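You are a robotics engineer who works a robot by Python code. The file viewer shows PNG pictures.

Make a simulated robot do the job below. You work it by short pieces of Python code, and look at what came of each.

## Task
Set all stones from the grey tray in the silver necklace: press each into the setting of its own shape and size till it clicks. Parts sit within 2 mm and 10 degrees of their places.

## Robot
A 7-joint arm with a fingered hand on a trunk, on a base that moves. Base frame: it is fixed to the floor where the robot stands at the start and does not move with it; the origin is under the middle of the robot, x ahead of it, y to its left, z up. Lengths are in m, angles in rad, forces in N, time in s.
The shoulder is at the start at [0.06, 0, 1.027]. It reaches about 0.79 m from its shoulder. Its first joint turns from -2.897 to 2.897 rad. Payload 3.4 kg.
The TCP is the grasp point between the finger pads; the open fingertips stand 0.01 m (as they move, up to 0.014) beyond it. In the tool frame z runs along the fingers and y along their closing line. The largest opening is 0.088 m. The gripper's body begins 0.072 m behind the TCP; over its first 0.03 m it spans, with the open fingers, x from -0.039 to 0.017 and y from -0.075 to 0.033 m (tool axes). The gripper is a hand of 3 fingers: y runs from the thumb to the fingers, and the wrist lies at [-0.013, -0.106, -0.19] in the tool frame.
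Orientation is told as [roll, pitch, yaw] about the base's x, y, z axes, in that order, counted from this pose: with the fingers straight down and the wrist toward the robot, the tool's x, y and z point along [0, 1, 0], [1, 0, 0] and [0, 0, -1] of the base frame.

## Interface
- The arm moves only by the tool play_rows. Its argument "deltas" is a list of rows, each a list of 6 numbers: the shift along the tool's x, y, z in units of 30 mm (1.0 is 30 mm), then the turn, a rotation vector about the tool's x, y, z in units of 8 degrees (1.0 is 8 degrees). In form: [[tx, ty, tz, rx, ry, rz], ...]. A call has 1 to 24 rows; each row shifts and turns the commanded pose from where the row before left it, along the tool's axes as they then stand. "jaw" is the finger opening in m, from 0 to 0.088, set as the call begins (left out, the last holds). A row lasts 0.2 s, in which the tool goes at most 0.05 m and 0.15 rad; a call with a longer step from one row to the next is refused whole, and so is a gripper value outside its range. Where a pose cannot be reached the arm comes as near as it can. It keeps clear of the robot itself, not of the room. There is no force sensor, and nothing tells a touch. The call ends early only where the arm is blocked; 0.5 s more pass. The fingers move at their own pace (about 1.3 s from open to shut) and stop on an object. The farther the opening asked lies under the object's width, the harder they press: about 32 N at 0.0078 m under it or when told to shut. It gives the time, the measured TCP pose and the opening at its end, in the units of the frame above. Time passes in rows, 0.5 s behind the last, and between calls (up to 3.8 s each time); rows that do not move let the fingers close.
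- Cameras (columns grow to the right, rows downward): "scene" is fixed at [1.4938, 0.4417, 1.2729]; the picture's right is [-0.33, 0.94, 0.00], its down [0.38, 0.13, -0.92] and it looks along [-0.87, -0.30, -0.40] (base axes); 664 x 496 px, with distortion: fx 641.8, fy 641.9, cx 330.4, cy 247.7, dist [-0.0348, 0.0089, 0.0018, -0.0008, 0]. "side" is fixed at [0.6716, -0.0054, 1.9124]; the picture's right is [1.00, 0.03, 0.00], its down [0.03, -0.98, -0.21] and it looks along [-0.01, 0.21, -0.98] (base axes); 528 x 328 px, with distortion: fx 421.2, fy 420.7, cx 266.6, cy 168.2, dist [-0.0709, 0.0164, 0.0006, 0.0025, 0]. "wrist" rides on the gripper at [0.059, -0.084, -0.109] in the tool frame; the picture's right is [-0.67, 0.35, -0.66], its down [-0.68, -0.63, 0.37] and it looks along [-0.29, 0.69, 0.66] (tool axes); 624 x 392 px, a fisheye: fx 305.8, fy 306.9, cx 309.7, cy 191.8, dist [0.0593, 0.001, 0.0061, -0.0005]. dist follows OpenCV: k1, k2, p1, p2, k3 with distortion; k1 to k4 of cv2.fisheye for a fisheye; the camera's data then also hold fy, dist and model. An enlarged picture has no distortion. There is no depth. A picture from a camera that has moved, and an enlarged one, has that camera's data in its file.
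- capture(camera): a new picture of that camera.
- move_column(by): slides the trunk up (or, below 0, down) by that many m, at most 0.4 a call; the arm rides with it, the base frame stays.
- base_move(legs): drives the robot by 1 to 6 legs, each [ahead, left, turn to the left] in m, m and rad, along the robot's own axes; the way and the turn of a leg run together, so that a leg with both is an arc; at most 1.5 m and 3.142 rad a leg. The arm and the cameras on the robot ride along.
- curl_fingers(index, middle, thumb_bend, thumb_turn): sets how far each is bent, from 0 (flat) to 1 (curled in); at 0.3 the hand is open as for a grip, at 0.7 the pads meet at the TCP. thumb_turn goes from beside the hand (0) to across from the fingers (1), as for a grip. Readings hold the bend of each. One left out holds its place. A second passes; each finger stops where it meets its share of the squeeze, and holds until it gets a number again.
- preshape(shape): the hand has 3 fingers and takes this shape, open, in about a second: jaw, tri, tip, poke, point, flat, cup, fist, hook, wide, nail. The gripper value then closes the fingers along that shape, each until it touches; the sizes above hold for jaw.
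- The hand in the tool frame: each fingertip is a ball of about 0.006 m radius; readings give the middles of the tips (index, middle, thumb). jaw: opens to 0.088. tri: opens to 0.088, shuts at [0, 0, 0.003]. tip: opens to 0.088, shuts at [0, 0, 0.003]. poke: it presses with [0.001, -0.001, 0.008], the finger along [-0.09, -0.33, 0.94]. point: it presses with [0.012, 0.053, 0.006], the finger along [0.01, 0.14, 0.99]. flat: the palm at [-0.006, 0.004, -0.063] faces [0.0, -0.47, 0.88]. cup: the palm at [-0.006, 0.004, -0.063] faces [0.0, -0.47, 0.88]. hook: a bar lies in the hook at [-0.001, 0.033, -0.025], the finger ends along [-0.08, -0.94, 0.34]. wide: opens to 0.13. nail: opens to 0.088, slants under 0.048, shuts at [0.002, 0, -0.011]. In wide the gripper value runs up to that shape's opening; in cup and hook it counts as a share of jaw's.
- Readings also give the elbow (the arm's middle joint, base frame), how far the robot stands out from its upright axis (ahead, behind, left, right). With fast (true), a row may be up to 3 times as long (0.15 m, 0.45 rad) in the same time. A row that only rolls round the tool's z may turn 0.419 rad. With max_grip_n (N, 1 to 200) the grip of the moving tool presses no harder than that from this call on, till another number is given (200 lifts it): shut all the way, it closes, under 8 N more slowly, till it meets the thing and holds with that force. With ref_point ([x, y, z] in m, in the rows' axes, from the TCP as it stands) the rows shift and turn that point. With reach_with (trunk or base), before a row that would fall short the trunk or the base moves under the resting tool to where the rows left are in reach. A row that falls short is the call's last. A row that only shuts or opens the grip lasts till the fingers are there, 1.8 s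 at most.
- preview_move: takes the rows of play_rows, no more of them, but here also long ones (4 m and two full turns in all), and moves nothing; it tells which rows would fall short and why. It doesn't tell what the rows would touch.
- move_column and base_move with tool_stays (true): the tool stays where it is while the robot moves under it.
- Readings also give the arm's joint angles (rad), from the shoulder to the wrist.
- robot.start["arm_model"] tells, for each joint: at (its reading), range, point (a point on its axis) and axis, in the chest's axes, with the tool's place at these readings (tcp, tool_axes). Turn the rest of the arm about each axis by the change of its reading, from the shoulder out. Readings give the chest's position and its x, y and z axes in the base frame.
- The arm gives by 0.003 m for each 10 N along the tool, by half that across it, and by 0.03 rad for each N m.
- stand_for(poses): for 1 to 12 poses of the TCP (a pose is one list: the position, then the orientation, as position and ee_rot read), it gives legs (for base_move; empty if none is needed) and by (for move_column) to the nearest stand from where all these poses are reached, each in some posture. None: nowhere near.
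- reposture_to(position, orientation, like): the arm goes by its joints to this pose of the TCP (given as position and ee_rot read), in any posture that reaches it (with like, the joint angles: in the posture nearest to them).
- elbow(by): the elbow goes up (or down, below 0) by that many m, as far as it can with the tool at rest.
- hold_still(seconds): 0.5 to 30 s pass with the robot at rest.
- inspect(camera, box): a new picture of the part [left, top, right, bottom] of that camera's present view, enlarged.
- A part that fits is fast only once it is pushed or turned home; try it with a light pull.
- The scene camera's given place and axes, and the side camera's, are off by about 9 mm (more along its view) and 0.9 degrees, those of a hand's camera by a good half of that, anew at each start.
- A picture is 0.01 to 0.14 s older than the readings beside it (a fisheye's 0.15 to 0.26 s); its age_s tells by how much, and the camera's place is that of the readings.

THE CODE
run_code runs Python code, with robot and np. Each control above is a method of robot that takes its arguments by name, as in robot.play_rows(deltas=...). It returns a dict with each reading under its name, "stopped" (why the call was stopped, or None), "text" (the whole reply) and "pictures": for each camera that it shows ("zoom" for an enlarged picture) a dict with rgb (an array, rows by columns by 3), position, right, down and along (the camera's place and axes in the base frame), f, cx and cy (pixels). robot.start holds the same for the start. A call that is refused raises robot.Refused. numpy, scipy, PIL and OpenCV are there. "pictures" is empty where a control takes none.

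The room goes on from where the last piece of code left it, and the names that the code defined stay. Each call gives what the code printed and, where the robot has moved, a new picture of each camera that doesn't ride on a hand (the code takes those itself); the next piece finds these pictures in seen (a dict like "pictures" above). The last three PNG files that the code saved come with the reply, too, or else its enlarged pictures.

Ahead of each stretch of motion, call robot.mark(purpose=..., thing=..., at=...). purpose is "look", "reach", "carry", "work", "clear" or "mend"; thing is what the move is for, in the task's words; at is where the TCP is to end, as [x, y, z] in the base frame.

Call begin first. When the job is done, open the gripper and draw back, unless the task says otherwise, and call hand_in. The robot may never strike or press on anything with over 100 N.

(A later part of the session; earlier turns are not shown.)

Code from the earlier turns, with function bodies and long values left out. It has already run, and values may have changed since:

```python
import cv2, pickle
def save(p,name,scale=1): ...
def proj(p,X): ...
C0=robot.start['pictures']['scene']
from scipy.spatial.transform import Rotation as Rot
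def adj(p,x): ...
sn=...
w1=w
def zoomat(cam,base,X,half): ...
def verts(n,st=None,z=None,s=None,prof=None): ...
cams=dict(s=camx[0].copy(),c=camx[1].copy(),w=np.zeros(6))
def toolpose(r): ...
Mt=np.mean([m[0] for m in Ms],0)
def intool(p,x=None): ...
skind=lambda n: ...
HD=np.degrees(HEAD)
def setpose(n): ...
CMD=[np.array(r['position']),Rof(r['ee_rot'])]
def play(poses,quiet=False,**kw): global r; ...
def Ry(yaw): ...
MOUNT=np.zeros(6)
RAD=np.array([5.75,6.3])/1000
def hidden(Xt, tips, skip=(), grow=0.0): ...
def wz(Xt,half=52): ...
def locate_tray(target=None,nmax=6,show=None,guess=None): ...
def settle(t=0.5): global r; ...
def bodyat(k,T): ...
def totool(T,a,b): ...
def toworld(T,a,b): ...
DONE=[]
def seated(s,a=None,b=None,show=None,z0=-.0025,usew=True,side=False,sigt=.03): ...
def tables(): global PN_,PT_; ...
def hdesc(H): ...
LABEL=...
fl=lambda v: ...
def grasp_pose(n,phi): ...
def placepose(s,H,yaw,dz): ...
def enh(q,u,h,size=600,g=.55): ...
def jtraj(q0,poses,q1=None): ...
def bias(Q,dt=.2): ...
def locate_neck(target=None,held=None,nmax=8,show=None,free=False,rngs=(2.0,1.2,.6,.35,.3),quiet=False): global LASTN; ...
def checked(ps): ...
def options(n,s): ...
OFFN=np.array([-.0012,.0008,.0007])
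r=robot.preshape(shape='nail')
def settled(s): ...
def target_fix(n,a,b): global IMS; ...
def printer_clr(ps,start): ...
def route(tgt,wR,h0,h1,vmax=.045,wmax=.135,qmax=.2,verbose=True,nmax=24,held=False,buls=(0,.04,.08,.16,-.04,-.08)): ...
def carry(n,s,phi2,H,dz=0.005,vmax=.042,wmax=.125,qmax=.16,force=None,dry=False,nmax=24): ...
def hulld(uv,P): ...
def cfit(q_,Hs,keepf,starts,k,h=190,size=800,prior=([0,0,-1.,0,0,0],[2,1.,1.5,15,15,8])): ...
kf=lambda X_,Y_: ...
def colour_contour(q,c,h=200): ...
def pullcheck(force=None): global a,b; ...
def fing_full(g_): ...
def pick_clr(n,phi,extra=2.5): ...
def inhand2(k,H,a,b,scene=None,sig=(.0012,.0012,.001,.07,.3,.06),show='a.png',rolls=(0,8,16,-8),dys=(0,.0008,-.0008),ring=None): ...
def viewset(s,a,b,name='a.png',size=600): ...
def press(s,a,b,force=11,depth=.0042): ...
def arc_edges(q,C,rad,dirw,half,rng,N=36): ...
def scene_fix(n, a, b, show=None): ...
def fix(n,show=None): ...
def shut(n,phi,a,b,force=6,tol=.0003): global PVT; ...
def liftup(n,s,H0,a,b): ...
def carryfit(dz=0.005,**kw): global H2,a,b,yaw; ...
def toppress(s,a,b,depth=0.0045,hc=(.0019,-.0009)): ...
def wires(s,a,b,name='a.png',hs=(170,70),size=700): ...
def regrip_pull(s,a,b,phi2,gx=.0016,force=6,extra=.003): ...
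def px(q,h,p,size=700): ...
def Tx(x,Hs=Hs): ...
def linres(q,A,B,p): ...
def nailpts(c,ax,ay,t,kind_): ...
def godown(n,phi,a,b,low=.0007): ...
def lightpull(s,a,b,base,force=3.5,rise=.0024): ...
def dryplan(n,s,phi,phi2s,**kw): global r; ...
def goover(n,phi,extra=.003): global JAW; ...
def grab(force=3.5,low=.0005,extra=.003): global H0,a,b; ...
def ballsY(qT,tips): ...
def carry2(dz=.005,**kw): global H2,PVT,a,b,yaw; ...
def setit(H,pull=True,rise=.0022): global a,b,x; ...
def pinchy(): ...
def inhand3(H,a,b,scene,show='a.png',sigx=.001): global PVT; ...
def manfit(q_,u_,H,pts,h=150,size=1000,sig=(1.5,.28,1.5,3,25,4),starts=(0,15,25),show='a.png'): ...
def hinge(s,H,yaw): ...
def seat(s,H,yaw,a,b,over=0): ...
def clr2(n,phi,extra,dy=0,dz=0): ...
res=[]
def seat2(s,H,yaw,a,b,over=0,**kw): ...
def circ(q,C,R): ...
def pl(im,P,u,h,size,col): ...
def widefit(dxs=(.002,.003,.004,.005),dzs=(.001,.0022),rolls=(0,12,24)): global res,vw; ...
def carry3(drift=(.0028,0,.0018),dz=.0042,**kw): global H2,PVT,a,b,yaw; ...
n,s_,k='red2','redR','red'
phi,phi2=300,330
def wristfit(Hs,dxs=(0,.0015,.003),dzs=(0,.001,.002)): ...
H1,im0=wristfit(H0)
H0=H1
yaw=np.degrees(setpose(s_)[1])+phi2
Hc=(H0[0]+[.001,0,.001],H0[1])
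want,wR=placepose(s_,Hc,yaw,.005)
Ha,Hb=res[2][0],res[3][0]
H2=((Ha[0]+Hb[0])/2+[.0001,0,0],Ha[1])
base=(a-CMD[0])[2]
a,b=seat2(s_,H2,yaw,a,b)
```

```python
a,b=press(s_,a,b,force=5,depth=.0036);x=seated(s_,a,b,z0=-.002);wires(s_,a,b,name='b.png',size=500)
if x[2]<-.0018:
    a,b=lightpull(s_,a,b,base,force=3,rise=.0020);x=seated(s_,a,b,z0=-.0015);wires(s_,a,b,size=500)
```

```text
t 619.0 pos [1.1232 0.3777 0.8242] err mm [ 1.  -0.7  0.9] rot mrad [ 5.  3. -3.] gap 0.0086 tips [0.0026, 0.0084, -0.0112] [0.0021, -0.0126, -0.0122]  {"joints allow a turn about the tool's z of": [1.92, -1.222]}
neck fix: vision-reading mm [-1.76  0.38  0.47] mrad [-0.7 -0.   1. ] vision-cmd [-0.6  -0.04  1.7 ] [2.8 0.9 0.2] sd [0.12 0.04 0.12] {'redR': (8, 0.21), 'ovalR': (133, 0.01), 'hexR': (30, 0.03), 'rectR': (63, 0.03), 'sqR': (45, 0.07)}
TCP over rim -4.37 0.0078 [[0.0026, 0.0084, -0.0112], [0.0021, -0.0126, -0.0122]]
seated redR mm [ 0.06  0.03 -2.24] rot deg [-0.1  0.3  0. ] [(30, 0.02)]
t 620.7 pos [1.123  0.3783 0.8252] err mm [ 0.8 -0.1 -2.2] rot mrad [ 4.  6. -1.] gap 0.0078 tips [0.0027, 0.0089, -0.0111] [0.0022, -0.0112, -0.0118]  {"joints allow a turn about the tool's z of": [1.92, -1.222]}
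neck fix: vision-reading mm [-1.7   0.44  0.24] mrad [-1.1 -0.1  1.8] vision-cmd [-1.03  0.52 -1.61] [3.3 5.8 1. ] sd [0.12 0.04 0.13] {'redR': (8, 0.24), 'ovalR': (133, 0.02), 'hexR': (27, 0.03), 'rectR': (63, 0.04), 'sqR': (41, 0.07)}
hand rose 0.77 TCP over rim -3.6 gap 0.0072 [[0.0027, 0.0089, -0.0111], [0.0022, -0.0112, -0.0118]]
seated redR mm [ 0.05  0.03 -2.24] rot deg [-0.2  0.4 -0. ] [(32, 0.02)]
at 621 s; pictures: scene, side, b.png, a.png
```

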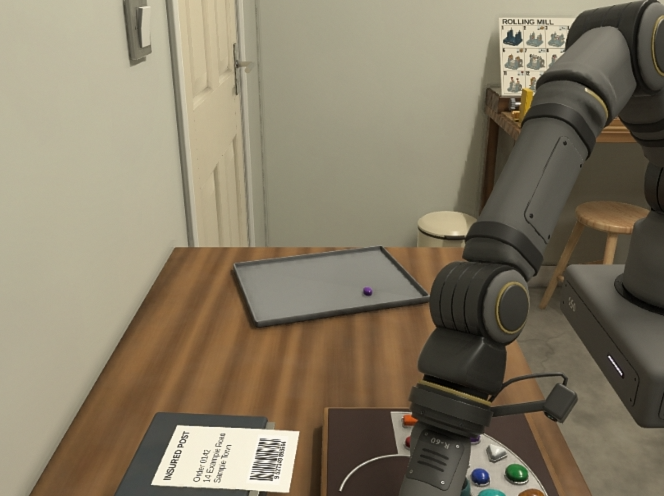

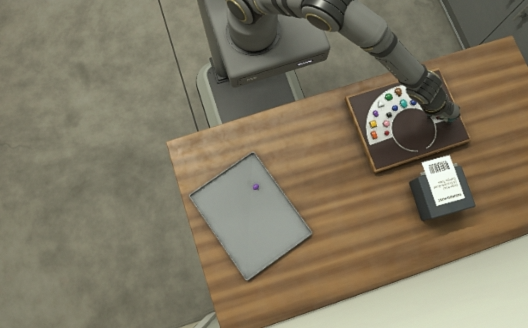

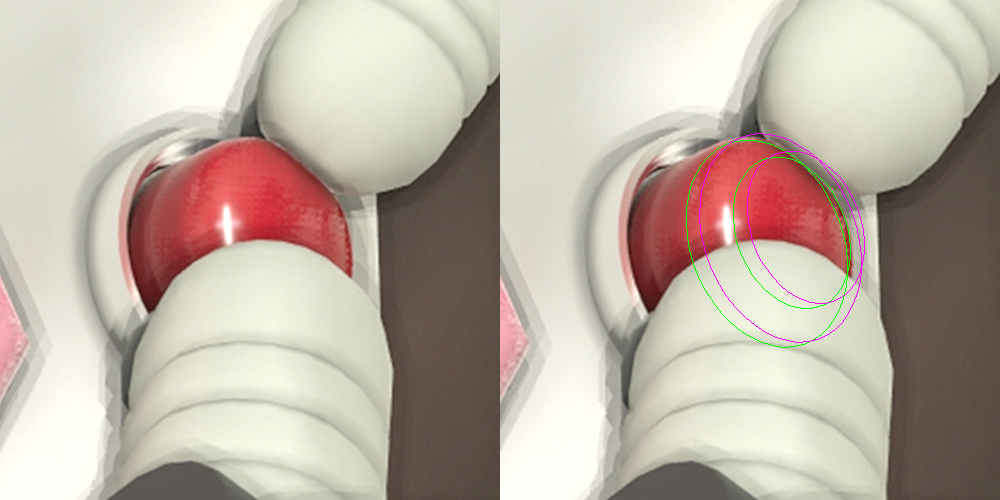

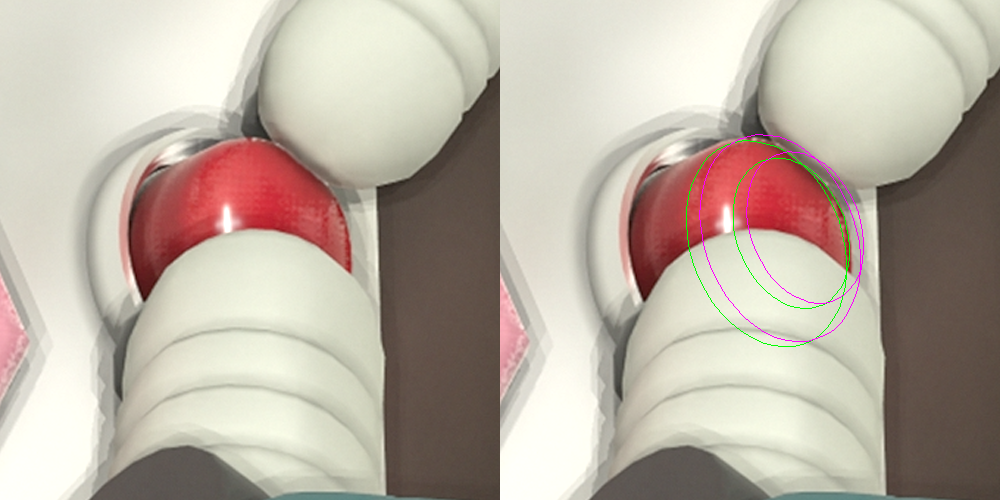

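```python
robot.mark(purpose='work',thing='light pull on the '+LABEL[k],at=fl(a+[0,0,.0013]))
play([(CMD[0]+[0,0,.0014],CMD[1])]);settle();a1,b=locate_neck(held=(k,totool(settled(s_),*toolpose(r))));print('rose',(a1-a)[2]*1000,'TCP over rim',(a1-setpose(s_)[0])[2]*1000,r['finger_gap']);a=a1
x=seated(s_,a,b,z0=-.0015);wires(s_,a,b,size=500)
DONE.append(s_);tables();GOV=(.0013,-.0019,.0017);options('purple1','ovalR')
for vm in(.047,.036): dryplan('purple1','ovalR',270,(270,),held=4,vmax=vm,buls=(0,.04,.08,.12,.16,-.04));print()
```

```text
t 622.1 pos [1.1232 0.3797 0.8273] err mm [ 1.   1.3 -1.5] rot mrad [ 4.  4. -1.] gap 0.0069 tips [0.0038, 0.0077, -0.0107] [0.0028, -0.0105, -0.011]  {"joints allow a turn about the tool's z of": [1.92, -1.222]}
neck fix: vision-reading mm [-1.88 -1.35 -0.35] mrad [-0.8  0.3  1.2] vision-cmd [-0.91  0.14 -1.8 ] [3.3 4.2 0.5] sd [0.12 0.04 0.13] {'redR': (10, 0.25), 'ovalR': (133, 0.01), 'hexR': (28, 0.03), 'rectR': (62, 0.04), 'sqR': (44, 0.07)}
rose 1.204311427682403 TCP over rim -2.391053101156504 0.0069
seated redR mm [ 0.07  0.04 -2.45] rot deg [-0.3  0.5 -0. ] [(35, 0.09)]
purple1 180 -70.3 0.36 8.83 {}
purple1 270 19.7 0.356 38.45 {}
ovalR 180 0.0 0.452 {}
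ovalR 270 90.0 0.451 {'blackR': 3.7}
approach route 16 rows bulge 0 turn 0.25 0.97 top 0.871 max joint step 0.19 margin 0.37 end [ 1.22  0.67  0.8   2.05  0.32  0.2  -1.28] printer 73 bias [-0.23  0.18 -0.07] zmax -0.0 xrange -0.23 -0.0
  carry 270 route 18 rows bulge 0 turn 0.4 0.97 top 0.862 max joint step 0.17 margin 0.19 end [-0.3   0.82  0.61  1.57  0.17  0.44 -1.06] printer 110 bias [-0.06  0.3  -0.15] zmax -0.0 xrange -0.06 0.01

approach route 16 rows bulge 0 turn 0.25 0.97 top 0.871 max joint step 0.19 margin 0.37 end [ 1.22  0.67  0.8   2.05  0.32  0.2  -1.28] printer 73 bias [-0.23  0.18 -0.07] zmax -0.0 xrange -0.23 -0.0
  carry 270 route 20 rows bulge 0 turn 0.4 0.97 top 0.862 max joint step 0.19 margin 0.19 end [-0.3   0.82  0.61  1.57  0.17  0.44 -1.06] printer 111 bias [-0.06  0.26 -0.13] zmax -0.0 xrange -0.06 0.01
at 623 s; pictures: scene, side, a.png
```

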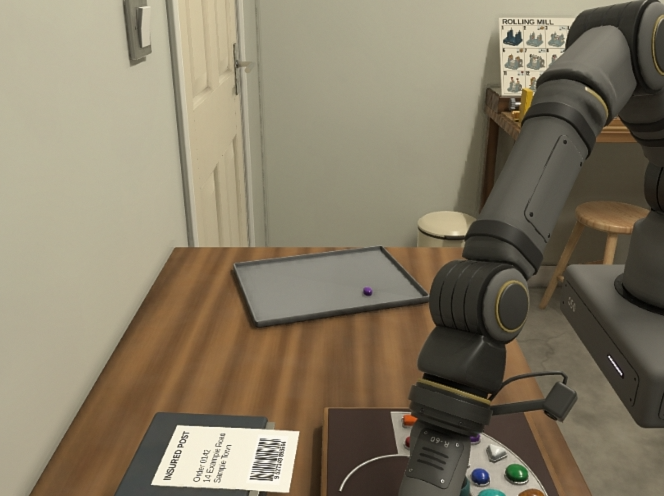

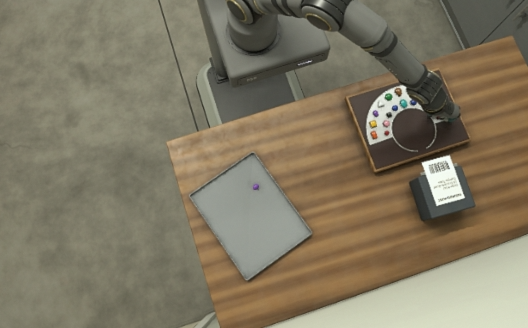

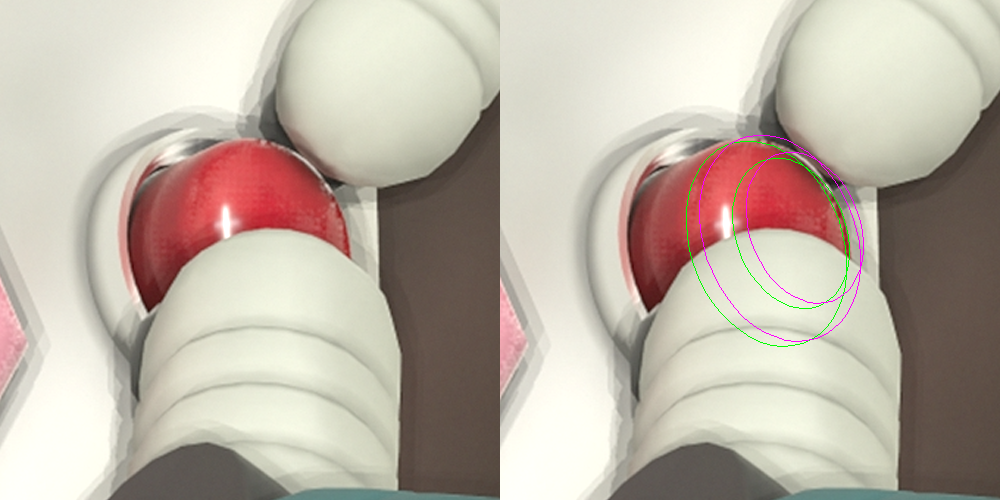

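```python
for bl in(0,.04,.08,.12,.16): dryplan('purple1','ovalR',270,(270,),held=4,vmax=.04,buls=(bl,));print()
```

```text
approach route 16 rows bulge 0 turn 0.25 0.97 top 0.871 max joint step 0.19 margin 0.37 end [ 1.22  0.67  0.8   2.05  0.32  0.2  -1.28] printer 73 bias [-0.23  0.18 -0.07] zmax -0.0 xrange -0.23 -0.0
  carry 270 route 19 rows bulge 0 turn 0.4 0.97 top 0.862 max joint step 0.17 margin 0.19 end [-0.3   0.82  0.61  1.57  0.17  0.44 -1.06] printer 111 bias [-0.06  0.28 -0.15] zmax -0.0 xrange -0.06 0.01

approach route 16 rows bulge 0 turn 0.25 0.97 top 0.871 max joint step 0.19 margin 0.37 end [ 1.22  0.67  0.8   2.05  0.32  0.2  -1.28] printer 73 bias [-0.23  0.18 -0.07] zmax -0.0 xrange -0.23 -0.0
  carry 270 route 20 rows bulge 0.04 turn 0.4 0.97 top 0.862 max joint step 0.19 margin 0.24 end [-0.29  0.82  0.61  1.57  0.16  0.44 -1.06] printer 99 bias [-0.07  0.23 -0.07] zmax 0.0 xrange -0.07 0.0

approach route 16 rows bulge 0 turn 0.25 0.97 top 0.871 max joint step 0.19 margin 0.37 end [ 1.22  0.67  0.8   2.05  0.32  0.2  -1.28] printer 73 bias [-0.23  0.18 -0.07] zmax -0.0 xrange -0.23 -0.0
  carry 270 route 20 rows bulge 0.08 turn 0.4 0.97 top 0.862 max joint step 0.19 margin 0.3 end [-0.29  0.82  0.62  1.57  0.15  0.44 -1.05] printer 87 bias [-0.07  0.2  -0.02] zmax 0.03 xrange -0.07 -0.0

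approach route 16 rows bulge 0 turn 0.25 0.97 top 0.871 max joint step 0.19 margin 0.37 end [ 1.22  0.67  0.8   2.05  0.32  0.2  -1.28] printer 73 bias [-0.23  0.18 -0.07] zmax -0.0 xrange -0.23 -0.0
  carry 270 route 20 rows bulge 0.12 turn 0.4 0.97 top 0.862 max joint step 0.19 margin 0.35 end [-0.29  0.82  0.62  1.57  0.15  0.44 -1.05] printer 75 bias [-0.08  0.18  0.03] zmax 0.06 xrange -0.08 -0.0

approach route 16 rows bulge 0 turn 0.25 0.97 top 0.871 max joint step 0.19 margin 0.37 end [ 1.22  0.67  0.8   2.05  0.32  0.2  -1.28] printer 73 bias [-0.23  0.18 -0.07] zmax -0.0 xrange -0.23 -0.0
  carry 270 route 18 rows bulge 0.16 turn 0.25 0.97 top 0.87 max joint step 0.16 margin 0.41 end [-0.25  0.84  0.68  1.57  0.04  0.44 -0.97] printer 69 bias [-0.15  0.19 -0.03] zmax 0.01 xrange -0.15 -0.0
at 623 s; pictures: none, as the robot has not moved
```

```python
n,s_,k='purple1','ovalR','purple';phi,phi2=270,270;TILT=0;GOV=(.0014,-.0019,.0017)
goover(n,phi,.003)
a0_,b0_=locate_tray(n);a,b,d,sc,ims=fix(n)
want,wR,wd=grasp_pose(n,phi);print('to go',np.round((want-a)*1000,2),'tray-only',np.round((want-a0_)*1000,2))
if sc>35 and np.abs(d[:2]).max()<.0015 and abs(a[2]-a0_[2])<.0015:
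    a,b,d,sc,ims2=godown(n,phi,a,b,.0001);ims=ims[1:]+ims2
save(np.hstack(ims),'a.png')
```

```text
route 16 rows bulge 0 turn 0.25 0.97 top 0.871 max joint step 0.19 margin 0.37 end [ 1.22  0.67  0.8   2.05  0.32  0.2  -1.28] printer 73 bias [-0.23  0.18 -0.07] zmax -0.0 xrange -0.23 -0.0
t 626.8 pos [0.6336 0.1725 0.8112] err mm [ 0.3 -0.4  0. ] rot mrad [ 4.  2. -1.] gap 0.0158 tips [0.0023, 0.014, -0.0101] [0.0018, -0.0142, -0.0118]  {"joints allow a turn about the tool's z of": [6.283, -2.967]}
tray fix: vision-reading mm [-0.54  0.6  -0.2 ] mrad [-0.   0.1  0. ] vision-cmd [-0.14  0.25 -0.29] [ 3.7  1.9 -0.6] {'purple1': 0.02}
tray fix: vision-reading mm [-0.54  0.61 -0.18] mrad [-0.   0.1  0. ] vision-cmd [-0.14  0.26 -0.27] [ 3.7  1.9 -0.6] {'purple1': 0.02}
target purple1 shift mm/deg [-0.01 -0.02 -0.3 ] [(132, 0.01)] 125
scene fix: hand higher by 0.52 mm rest [ 0.    0.02 -0.01] stone shift [ 0.06 -0.12] balls [[1.9, 14.2, -10.2], [1.9, -14.1, -11.6]] [0.06, 0.07]
to go [ 0.78 -0.04 -8.55] tray-only [ 0.73  0.46 -8.01]
t 628.3 pos [0.6342 0.1738 0.8033] err mm [0.1 0.9 0.8] rot mrad [7. 4. 4.] gap 0.0158 tips [0.0023, 0.014, -0.0101] [0.0018, -0.0142, -0.0118]  {"joints allow a turn about the tool's z of": [6.283, -2.967]}
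tray fix: vision-reading mm [-0.49 -0.05 -0.77] mrad [ 0.1 -0.1 -0.1] vision-cmd [-0.37  0.85 -0.01] [7.5 3.6 4.1] {'purple1': 0.02}
target purple1 shift mm/deg [0.01 0.   0.5 ] [(148, 0.04)] 121
scene fix: hand higher by 0.04 mm rest [-0.   -0.02  0.02] stone shift [ 0.01 -0.12] balls [[2.0, 14.2, -10.2], [1.9, -14.1, -11.6]] [0.07, 0.13]
to go in tool [ 0.07  0.24 -0.32] yaw -0.2
at 629 s; pictures: scene, side, a.png
```

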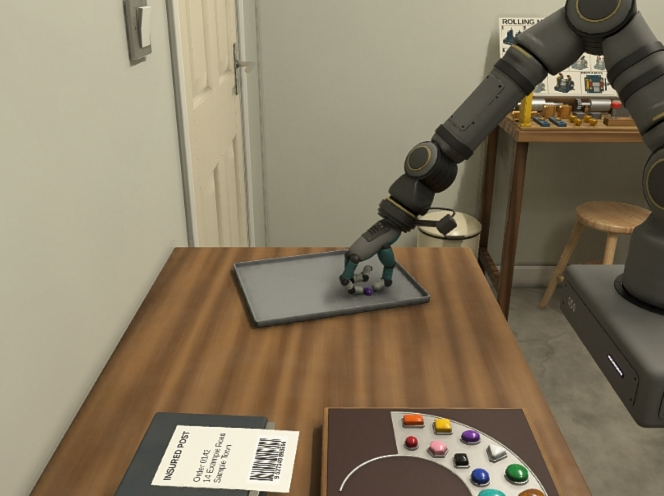

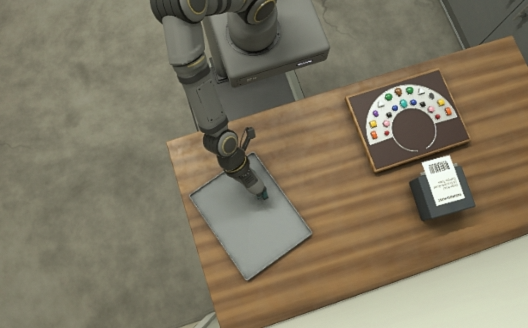

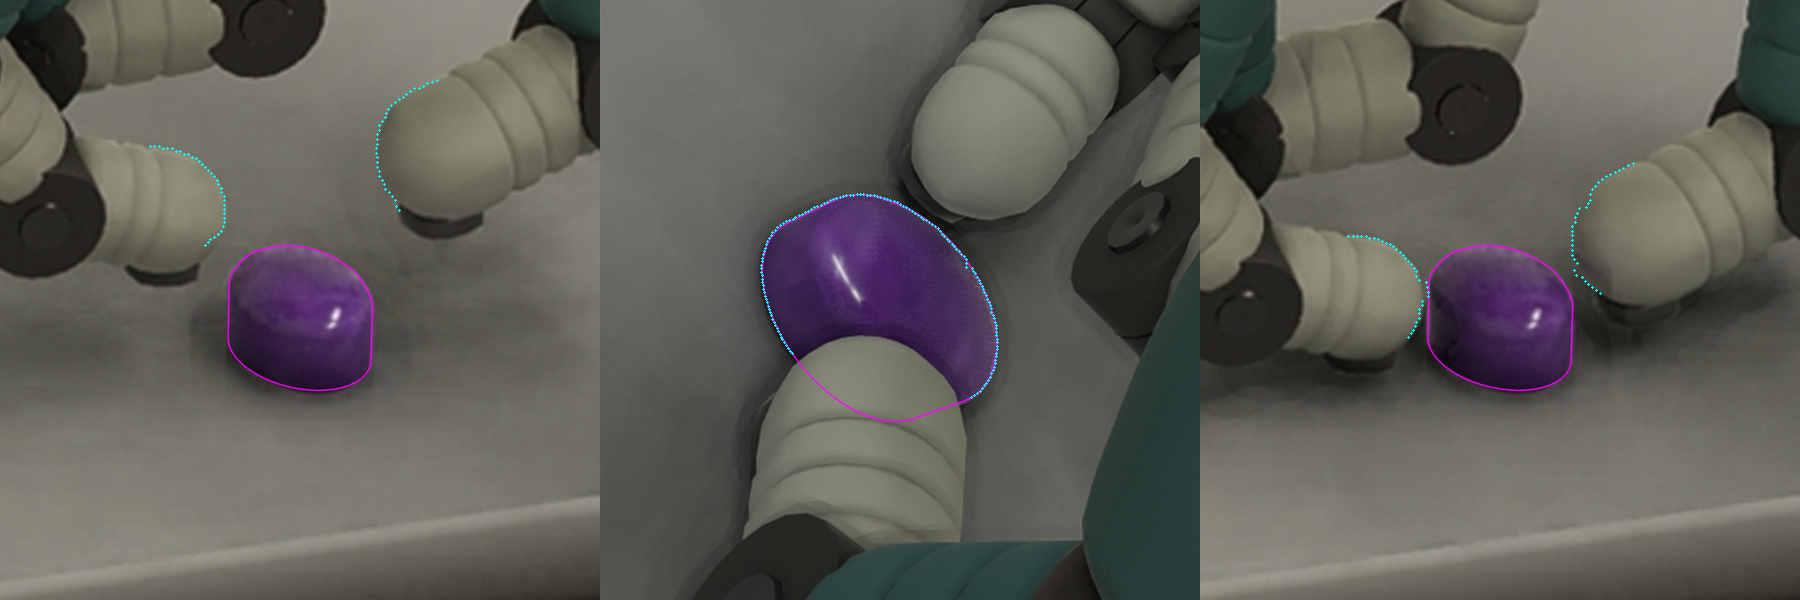

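```python
a,b,H0=shut(n,phi,a,b,2.3,tol=.0004);im0=IMS[0]
yc=pinchy();Bv=ballsY(intool(wz(np.array([.002,0,-.010])),MOUNT),r['fingertips']);print(np.round(Bv*1000,2))
X=verts(n).mean(0);q=adj(zoomat('scene',adj(C0,cams['c']),X+[0,0,.004],(55,41)),cams['c']);u=proj(q,X+[0,0,.002])[0];im=enh(q,u,75,800,.8)
for j in(0,1): pl(im,circ(q,a+b@Bv[j],RAD[j]),u,75,800,(0,255,0))
pl(im,cv2.convexHull(proj(q,bodyat(k,toworld(H0,a,b))).astype(np.float32))[:,0],u,75,800,(0,255,255))
save(np.hstack([im,cv2.resize(im0,(800,800))]),'a.png')
```

```text
t 630.0 pos [0.6343 0.1739 0.8018] err mm [ 0.2  1.  -0.7] rot mrad [7. 4. 4.] gap 0.0085 tips [0.0028, 0.0091, -0.0111] [0.0031, -0.0122, -0.0115]  {"joints allow a turn about the tool's z of": [6.283, -2.967]}
0.0085 [[0.0028, 0.0091, -0.0111], [0.0031, -0.0122, -0.0115]]
target purple1 shift mm/deg [-1.21  1.46  0.26] [(116, 0.02)] 100
TCP height -2.22 pivot mm [ 1.48 -2.09 -6.72] base z -2.22 roll 0.1 pitch -0.2 yaw 90.5 fingers say y -0.9
thumb ball [  1.8 -11.9 -11.7] pinch centre y -1.39 readings say -1.25
[[  2.47   9.53 -10.22]
 [  1.75 -11.91 -11.68]]
at 630 s; pictures: scene, side, a.png
```

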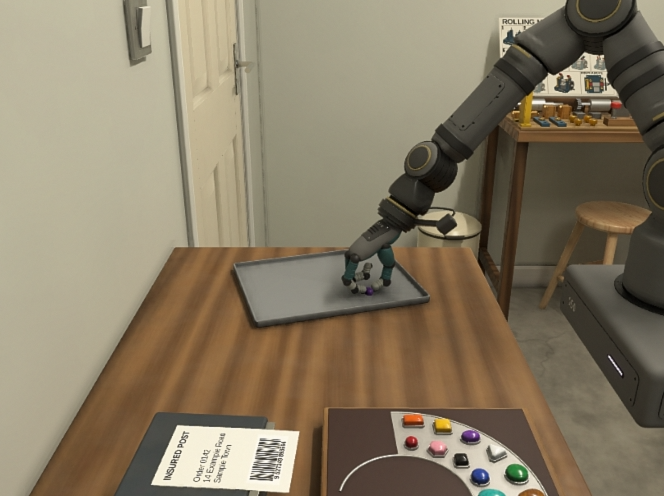

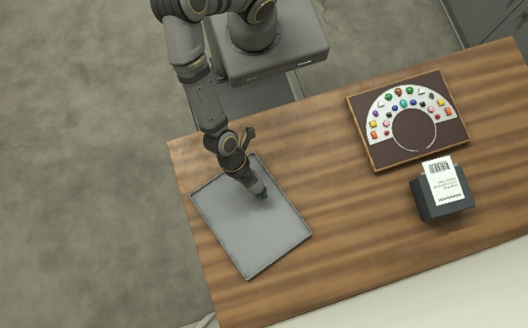

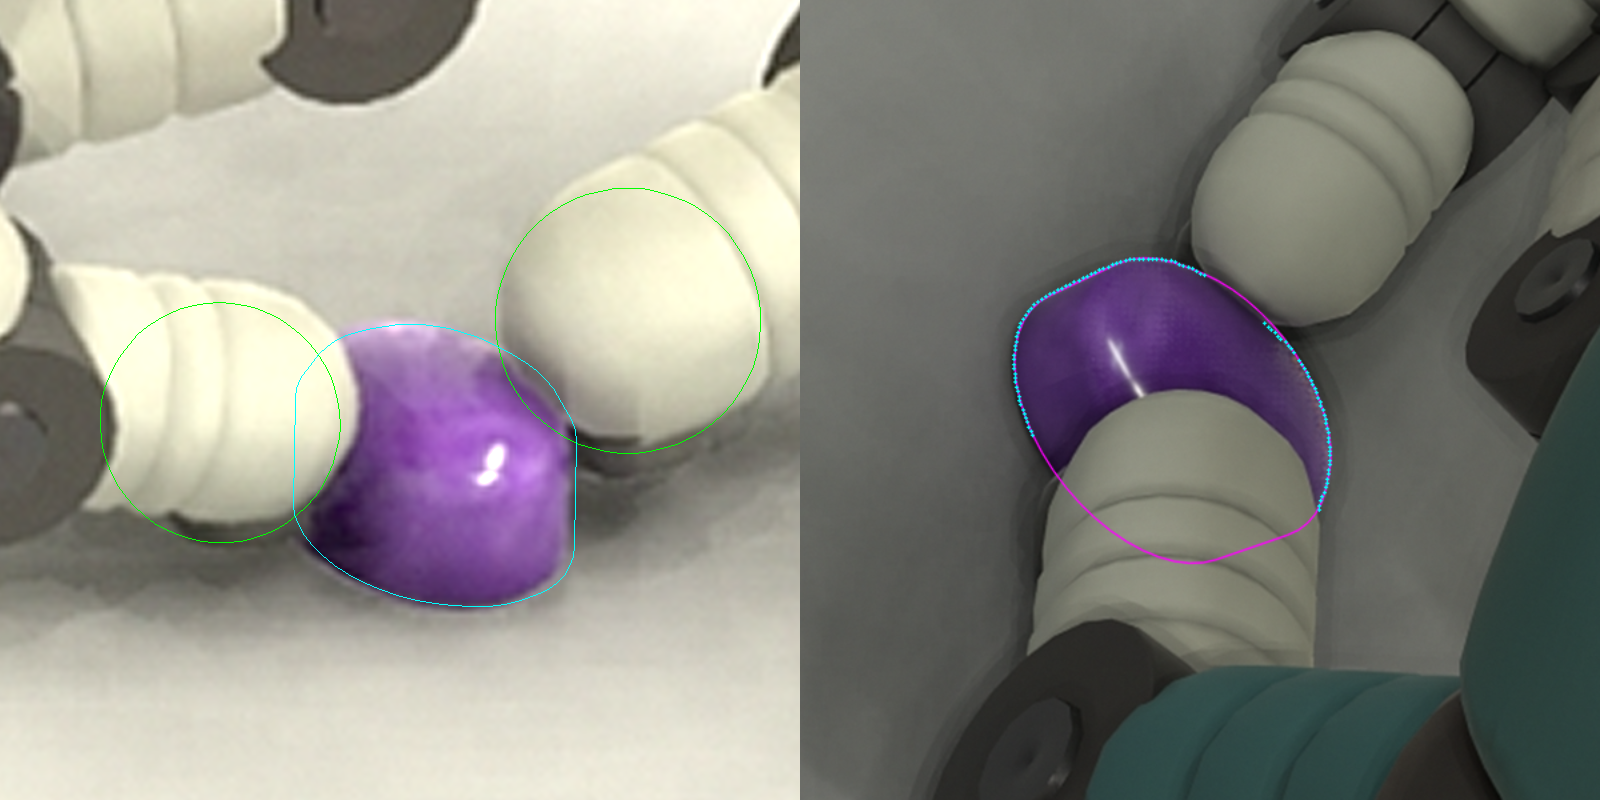

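```python
H0=(H0[0]+np.array([-.00045,.00066,.00083]),H0[1]);print(hdesc(H0))
Hn=carry3(drift=(.0002,0,.0007),dz=.005,vmax=.04,held=4,buls=(.08,))
```

```text
pivot mm [ 1.03 -1.43 -5.89] base z -1.39 roll 0.1 pitch -0.2 yaw 90.5
route 20 rows bulge 0.08 turn 0.4 0.97 top 0.863 max joint step 0.19 margin 0.29 end [-0.31  0.81  0.6   1.57  0.18  0.44 -1.06] printer 87 bias [-0.07  0.21 -0.02] zmax 0.03 xrange -0.07 -0.0
t 635.4 pos [1.1104 0.4402 0.8318] err mm [-0.1  0.8 -1.1] rot mrad [ 3.  0. -5.] gap 0.0081 tips [0.0022, 0.0084, -0.0101] [0.0031, -0.0122, -0.0115]  {"joints allow a turn about the tool's z of": [2.618, -1.222]}
neck fix: vision-reading mm [-0.97  0.5   1.31] mrad [ 1.7  0.4 -1. ] vision-cmd [-1.17  1.27  0.16] [ 4.9  0.5 -5.9] sd [0.22 0.14 0.2 ] {'ovalR': (14, 0.11), 'redR': (21, 0.04)}
gap 0.0081 joints [-0.3, 0.815, 0.602, 1.574, 0.18, 0.431, -1.056]
thumb ball [  1.5 -11.5 -11.7] pinch centre y -1.0 readings say -1.6
pivot mm [ 1.74 -1.16 -5.02] base z -0.54 roll 5.5 pitch -0.7 yaw 89.5 [(103, 0.02)] 89
pivot mm [ 1.63 -0.9  -4.74] base z -0.26 roll 5.2 pitch -0.4 yaw 90.5 [(102, 0.02)] 86
pivot mm [ 1.75 -1.14 -5.04] base z -0.56 roll 4.9 pitch 0.2 yaw 90.4 [(103, 0.02)] 90
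pivot mm [ 1.63 -0.94 -4.74] base z -0.26 roll 5.7 pitch -1.1 yaw 89.6 [(103, 0.01)] 88
pivot mm [ 1.78 -1.16 -5.07] base z -0.59 roll 4.9 pitch 0.4 yaw 90.4 [(104, 0.02)] 90
pivot mm [ 1.64 -0.94 -4.75] base z -0.27 roll 5.7 pitch -1.0 yaw 89.6 [(103, 0.02)] 86
pivot mm [ 1.79 -1.18 -5.11] base z -0.63 roll 4.7 pitch 0.5 yaw 90.8 [(102, 0.01)] 85
pivot mm [ 4.93 -1.19 -2.51] base z 1.62 roll 23.4 pitch 0.2 yaw 93.2 [(24, 0.05)] 13
stone vs ovalR (tool x,y; height) mm [0.97 0.47 4.27] yaw -0.5
lowest over rim 3.6298948991314584
at 636 s; pictures: scene, side, a.png
```

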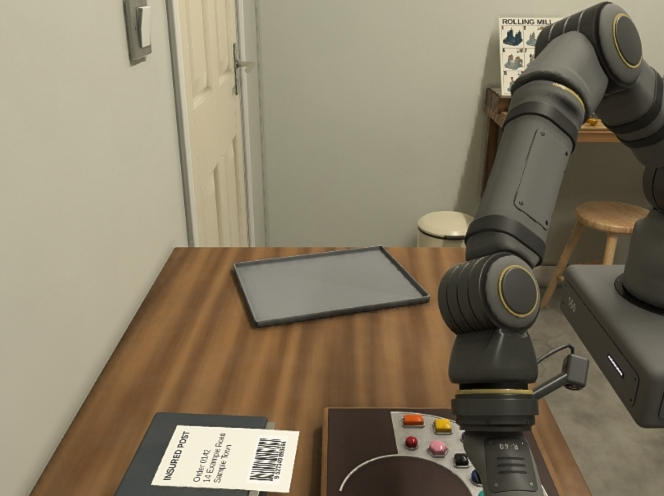

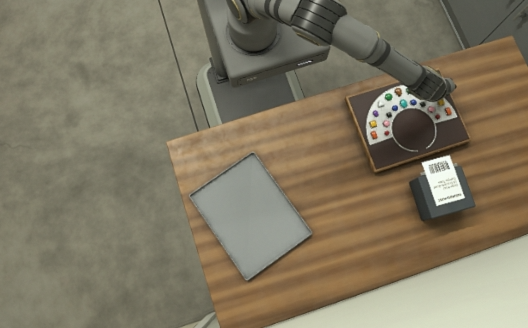

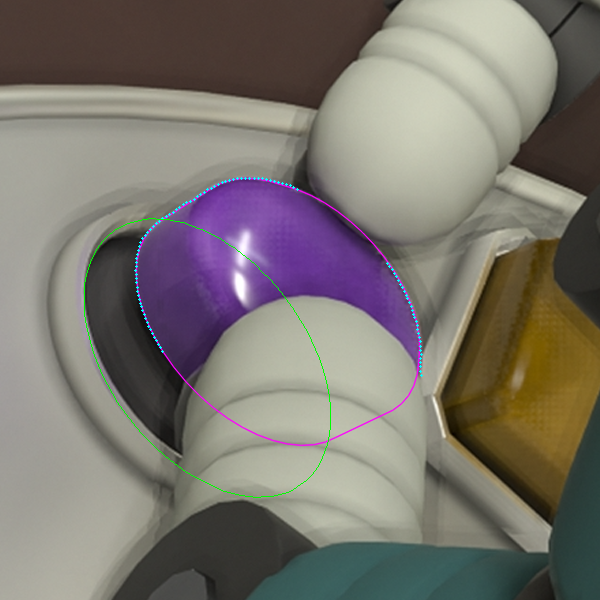

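```python
H2=((res[2][0][0]+res[3][0][0])/2+[.0001,0,0],res[2][0][1]);PVT=np.array([.0021,-.001,-.0062]);base=(a-CMD[0])[2]
a,b=seat2(s_,H2,yaw,a,b);x=seated(s_,a,b,z0=-.0012);wires(s_,a,b,size=600)
```

```text
[[-0.6 -0.6  0.1]
 [-0.6 -0.6  0.6]
 [-0.6 -0.6  2.6]
 [-0.6 -0.6  4.5]
 [-1.1 -0.6  6.2]]
t 637.1 pos [1.1103 0.4395 0.8267] err mm [ 0.   1.3 -0. ] rot mrad [ 7. 12. -5.] gap 0.0079 tips [0.0028, 0.0086, -0.0114] [0.0012, -0.0118, -0.0111]  {"joints allow a turn about the tool's z of": [2.618, -1.047]}
neck fix: vision-reading mm [-0.36 -1.32  0.3 ] mrad [0.  0.  0.2] vision-cmd [-0.35 -0.13  0.09] [ 7.1 12.  -4.8] sd [0.27 0.14 0.25] {'ovalR': (12, 0.06), 'redR': (19, 0.01)}
TCP over rim -2.54 err in tool [-1.6   0.29  0.06] 0.008 [[0.0028, 0.0086, -0.0114], [0.0012, -0.0118, -0.0111]]
seated ovalR mm [ 0.02  0.04 -1.36] rot deg [ 0.3  0.2 -0.2] [(53, 0.04)]
at 638 s; pictures: scene, side, a.png
```

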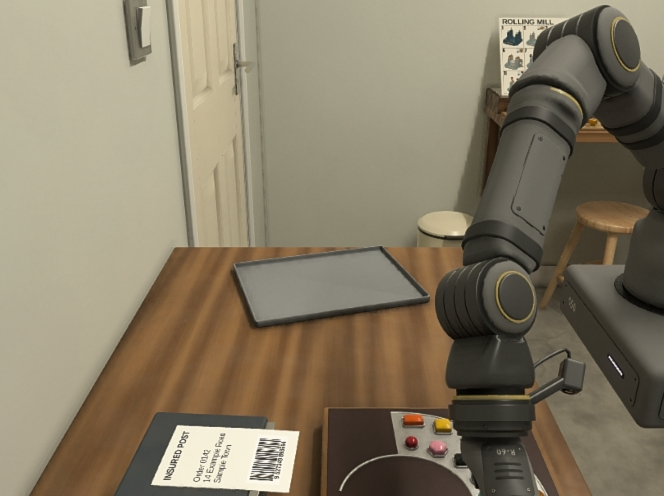

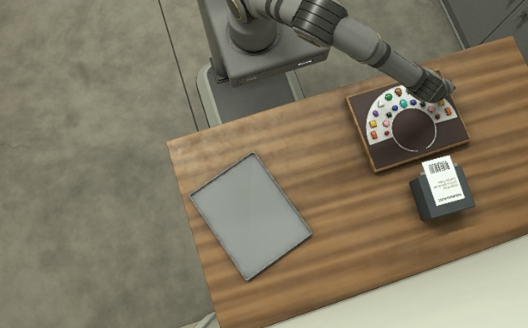

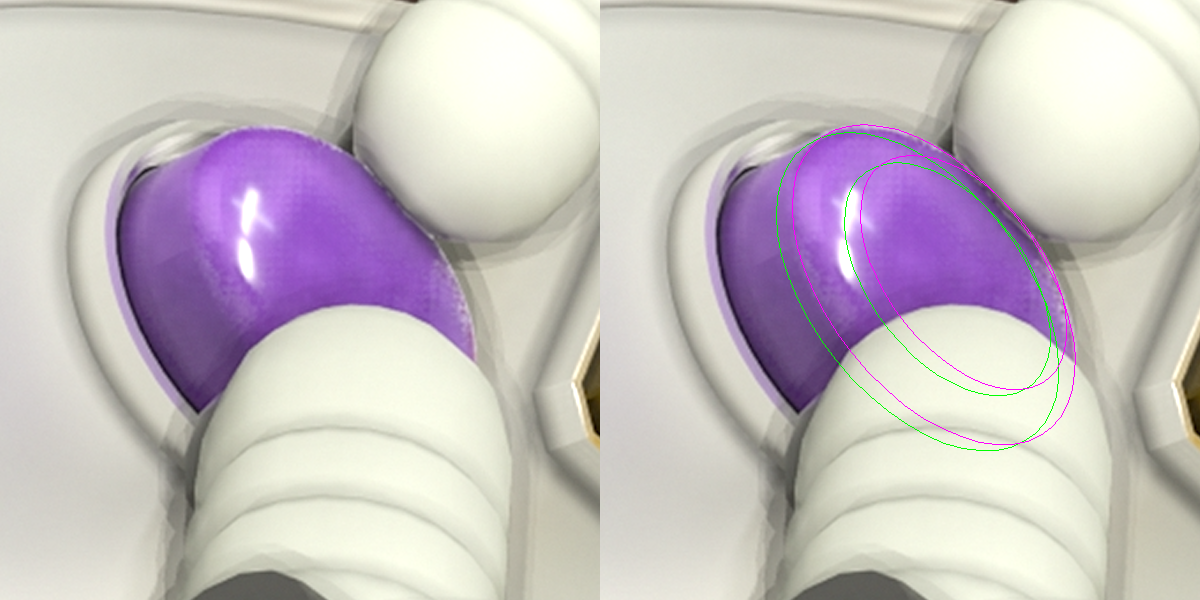

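```python
a,b=press(s_,a,b,force=6,depth=.0045);x=seated(s_,a,b,z0=-.002);wires(s_,a,b,name='b.png',size=500)
if x[2]<-.0018:
    a,b=lightpull(s_,a,b,base,force=3,rise=.0023);x=seated(s_,a,b,z0=-.0015);wires(s_,a,b,size=500)
```

```text
t 638.5 pos [1.1124 0.4376 0.8247] err mm [ 2.1 -0.6  2.5] rot mrad [ 5.  6. -5.] gap 0.0083 tips [0.0028, 0.0086, -0.0114] [0.0019, -0.0117, -0.0116]  {"joints allow a turn about the tool's z of": [2.618, -1.047]}
neck fix: vision-reading mm [-1.8   0.11  0.4 ] mrad [-0.1 -0.2 -0.3] vision-cmd [ 0.31 -0.5   2.89] [ 4.9  5.7 -5.1] sd [0.33 0.15 0.24] {'ovalR': (9, 0.08), 'sqR': (4, 0.1), 'redR': (22, 0.02)}
TCP over rim -4.24 0.0083 [[0.0028, 0.0086, -0.0114], [0.0019, -0.0117, -0.0116]]
seated ovalR mm [-0.02 -0.04 -2.08] rot deg [0.5 0.1 0. ] [(48, 0.04)]
t 639.9 pos [1.1118 0.4386 0.8262] err mm [ 1.5  0.4 -1. ] rot mrad [ 7. 10. -6.] gap 0.0079 tips [0.0028, 0.0086, -0.0114] [0.0017, -0.0111, -0.0122]  {"joints allow a turn about the tool's z of": [2.618, -1.047]}
neck fix: vision-reading mm [-1.92 -0.75 -0.11] mrad [-0.4 -0.1  0.2] vision-cmd [-0.51 -0.36 -1.04] [ 6.4  9.6 -5.7] sd [0.31 0.13 0.24] {'ovalR': (13, 0.13), 'redR': (21, 0.01)}
hand rose 1.09 TCP over rim -3.15 gap 0.0079 [[0.0028, 0.0086, -0.0114], [0.0017, -0.0111, -0.0122]]
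seated ovalR mm [ 0.02  0.02 -2.02] rot deg [ 0.5  0.1 -0.1] [(43, 0.04)]
at 640 s; pictures: scene, side, b.png, a.png
```

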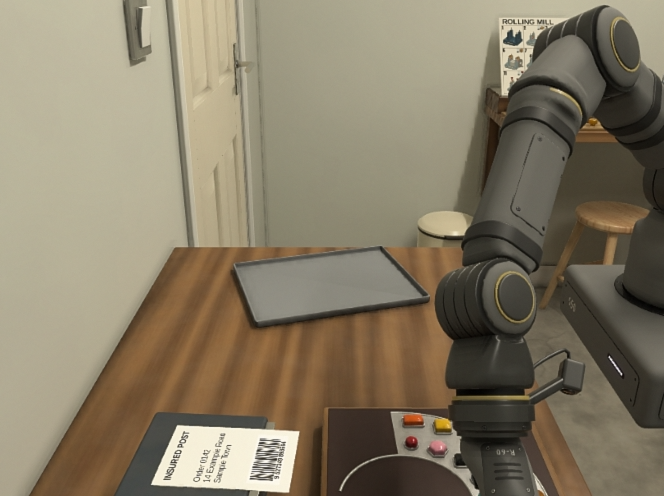

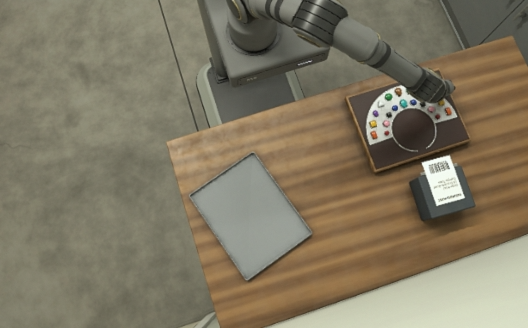

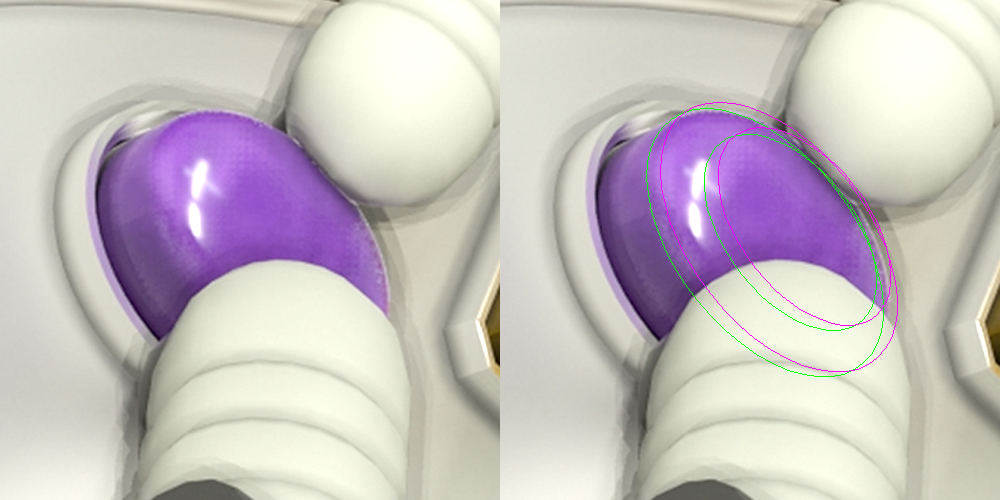

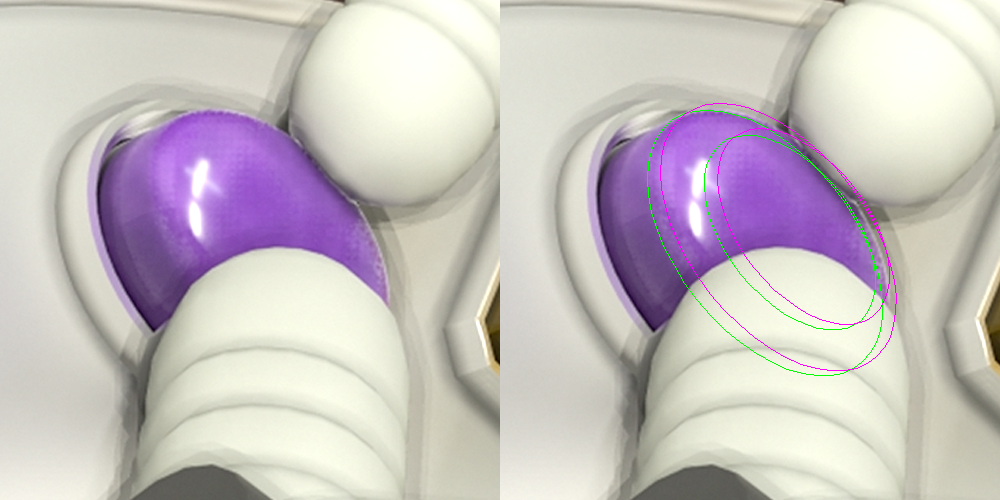

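```python
DONE.append(s_)
XS={s:setpose(s)[0] for s in sn};qT=intool(w1,MOUNT);tipsO=[[.002,.035,-.008],r['fingertips'][1],[.002,-.035,-.008]]
need=['blackR','hexR','redR','rectR','sqR','ovalR','triR','greenR','blueR','drop','teal'];out=[]
for yw in(30,45,60,75,90):
    R=Ry(yw+HD)
    for px in np.arange(.94,1.13,.02):
        for py in np.arange(.36,.56,.02):
            for pz in(.91,.93):
                p=np.array([px,py,pz]);ok=[];ds=[]
                for s in sn:
                    Xt=(bodyat(skind(s),settled(s))[::6]-p)@R;u=proj(qT,Xt);v=Xt.mean(0)-Mt;el=np.degrees(np.arcsin(v[2]/np.linalg.norm(v)))
                    if (u[:,0].min()>25 and u[:,0].max()<600 and u[:,1].min()>25 and u[:,1].max()<367 and not hidden(Xt,tipsO,grow=.004).any() and el<66): ok.append(s);ds.append(np.linalg.norm(v))
                m=sum(s in ok for s in need)
                if m>=9: out.append((m,len(ok),yw,p.round(2),round(np.mean(ds),3),[s for s in need if s not in ok]))
out.sort(key=lambda o:(-o[0],-o[2],o[4]))
for o in out[:25]: print(o)
```

```text
(11, 11, 90, array([1.04, 0.36, 0.91]), np.float64(0.242), [])
(11, 12, 90, array([1.02, 0.36, 0.91]), np.float64(0.25), [])
(11, 11, 90, array([1.02, 0.36, 0.93]), np.float64(0.27), [])
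(11, 14, 90, array([1.  , 0.36, 0.93]), np.float64(0.271), [])
(11, 12, 75, array([1.02, 0.38, 0.91]), np.float64(0.242), [])
(11, 11, 75, array([1.02, 0.36, 0.91]), np.float64(0.245), [])
(11, 14, 75, array([1.  , 0.36, 0.91]), np.float64(0.247), [])
(11, 14, 75, array([1.  , 0.38, 0.91]), np.float64(0.248), [])
(11, 15, 75, array([0.98, 0.36, 0.91]), np.float64(0.257), [])
(11, 18, 75, array([0.96, 0.36, 0.91]), np.float64(0.26), [])
(11, 14, 75, array([0.98, 0.38, 0.91]), np.float64(0.26), [])
(11, 17, 75, array([0.96, 0.38, 0.91]), np.float64(0.263), [])
(11, 14, 75, array([1.  , 0.38, 0.93]), np.float64(0.264), [])
(11, 13, 75, array([1.  , 0.4 , 0.93]), np.float64(0.268), [])
(11, 12, 75, array([1.  , 0.36, 0.93]), np.float64(0.269), [])
(11, 16, 75, array([0.98, 0.38, 0.93]), np.float64(0.27), [])
(11, 15, 75, array([0.98, 0.36, 0.93]), np.float64(0.272), [])
(11, 18, 75, array([0.94, 0.36, 0.91]), np.float64(0.273), [])
(11, 17, 75, array([0.94, 0.38, 0.91]), np.float64(0.277), [])
(11, 17, 75, array([0.96, 0.36, 0.93]), np.float64(0.278), [])
(11, 17, 75, array([0.96, 0.38, 0.93]), np.float64(0.278), [])
(11, 18, 75, array([0.94, 0.36, 0.93]), np.float64(0.287), [])
(11, 17, 75, array([0.94, 0.38, 0.93]), np.float64(0.291), [])
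(11, 13, 60, array([1.  , 0.38, 0.91]), np.float64(0.243), [])
(11, 12, 60, array([1.  , 0.36, 0.91]), np.float64(0.244), [])
at 640 s; pictures: none, as the robot has not moved
```

```python
pf=np.array([.98,.385,.935]);Rf=Ry(75+HD)
robot.mark(purpose='clear',thing='hand clear of the necklace',at=fl(pf))
p0=CMD[0].copy();R0=CMD[1].copy()
play([(p0+[0,0,z],R0) for z in(0,.002,.009,.022)],jaw=float(r['finger_gap']+.0075),max_grip_n=200)
p1=CMD[0].copy();rv=Rot.from_matrix(Rf@R0.T).as_rotvec();c=p1+[0,0,.06]
ps=[((1-t)**2*p1+2*t*(1-t)*c+t*t*pf,Rot.from_rotvec(rv*t).as_matrix()@R0) for t in(.12,.3,.5,.69,.85,.96,1)];checked(ps)
print(printer_clr(ps,(p1,R0)))
play(ps,jaw=.08);settle()
a,b=locate_neck(free=True,nmax=20,show='b.png')
wp=robot.capture(camera='wrist')['pictures']['wrist'];save(cv2.resize(np.ascontiguousarray(wp['rgb']),None,fx=2,fy=2,interpolation=cv2.INTER_CUBIC),'a.png')
```

```text
t 642.4 pos [1.1094 0.4381 0.8482] err mm [-0.9 -0.1 -1. ] rot mrad [  4.   9. 346.] gap 0.0159 tips [0.0024, 0.0137, -0.01] [0.0022, -0.0146, -0.0115]  {"joints allow a turn about the tool's z of": [2.618, -1.047]}
142.29218968299662
t 644.3 pos [0.9802 0.3856 0.9353] err mm [0.2 0.6 0.3] rot mrad [ -6.  -1. 351.] gap 0.0795 tips [0.001, 0.0455, 0.003] [-0.0005, -0.0472, 0.0019]  {"joints allow a turn about the tool's z of": [0.349, -2.618]}
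neck fix: vision-reading mm [-1.24  0.18  0.43] mrad [0. 0. 0.] vision-cmd [-1.04  0.68  0.62] [ -2.6   3.7 351.7] sd [0.5 0.5 0.3] {}
at 645 s; pictures: scene, side, b.png, a.png
```

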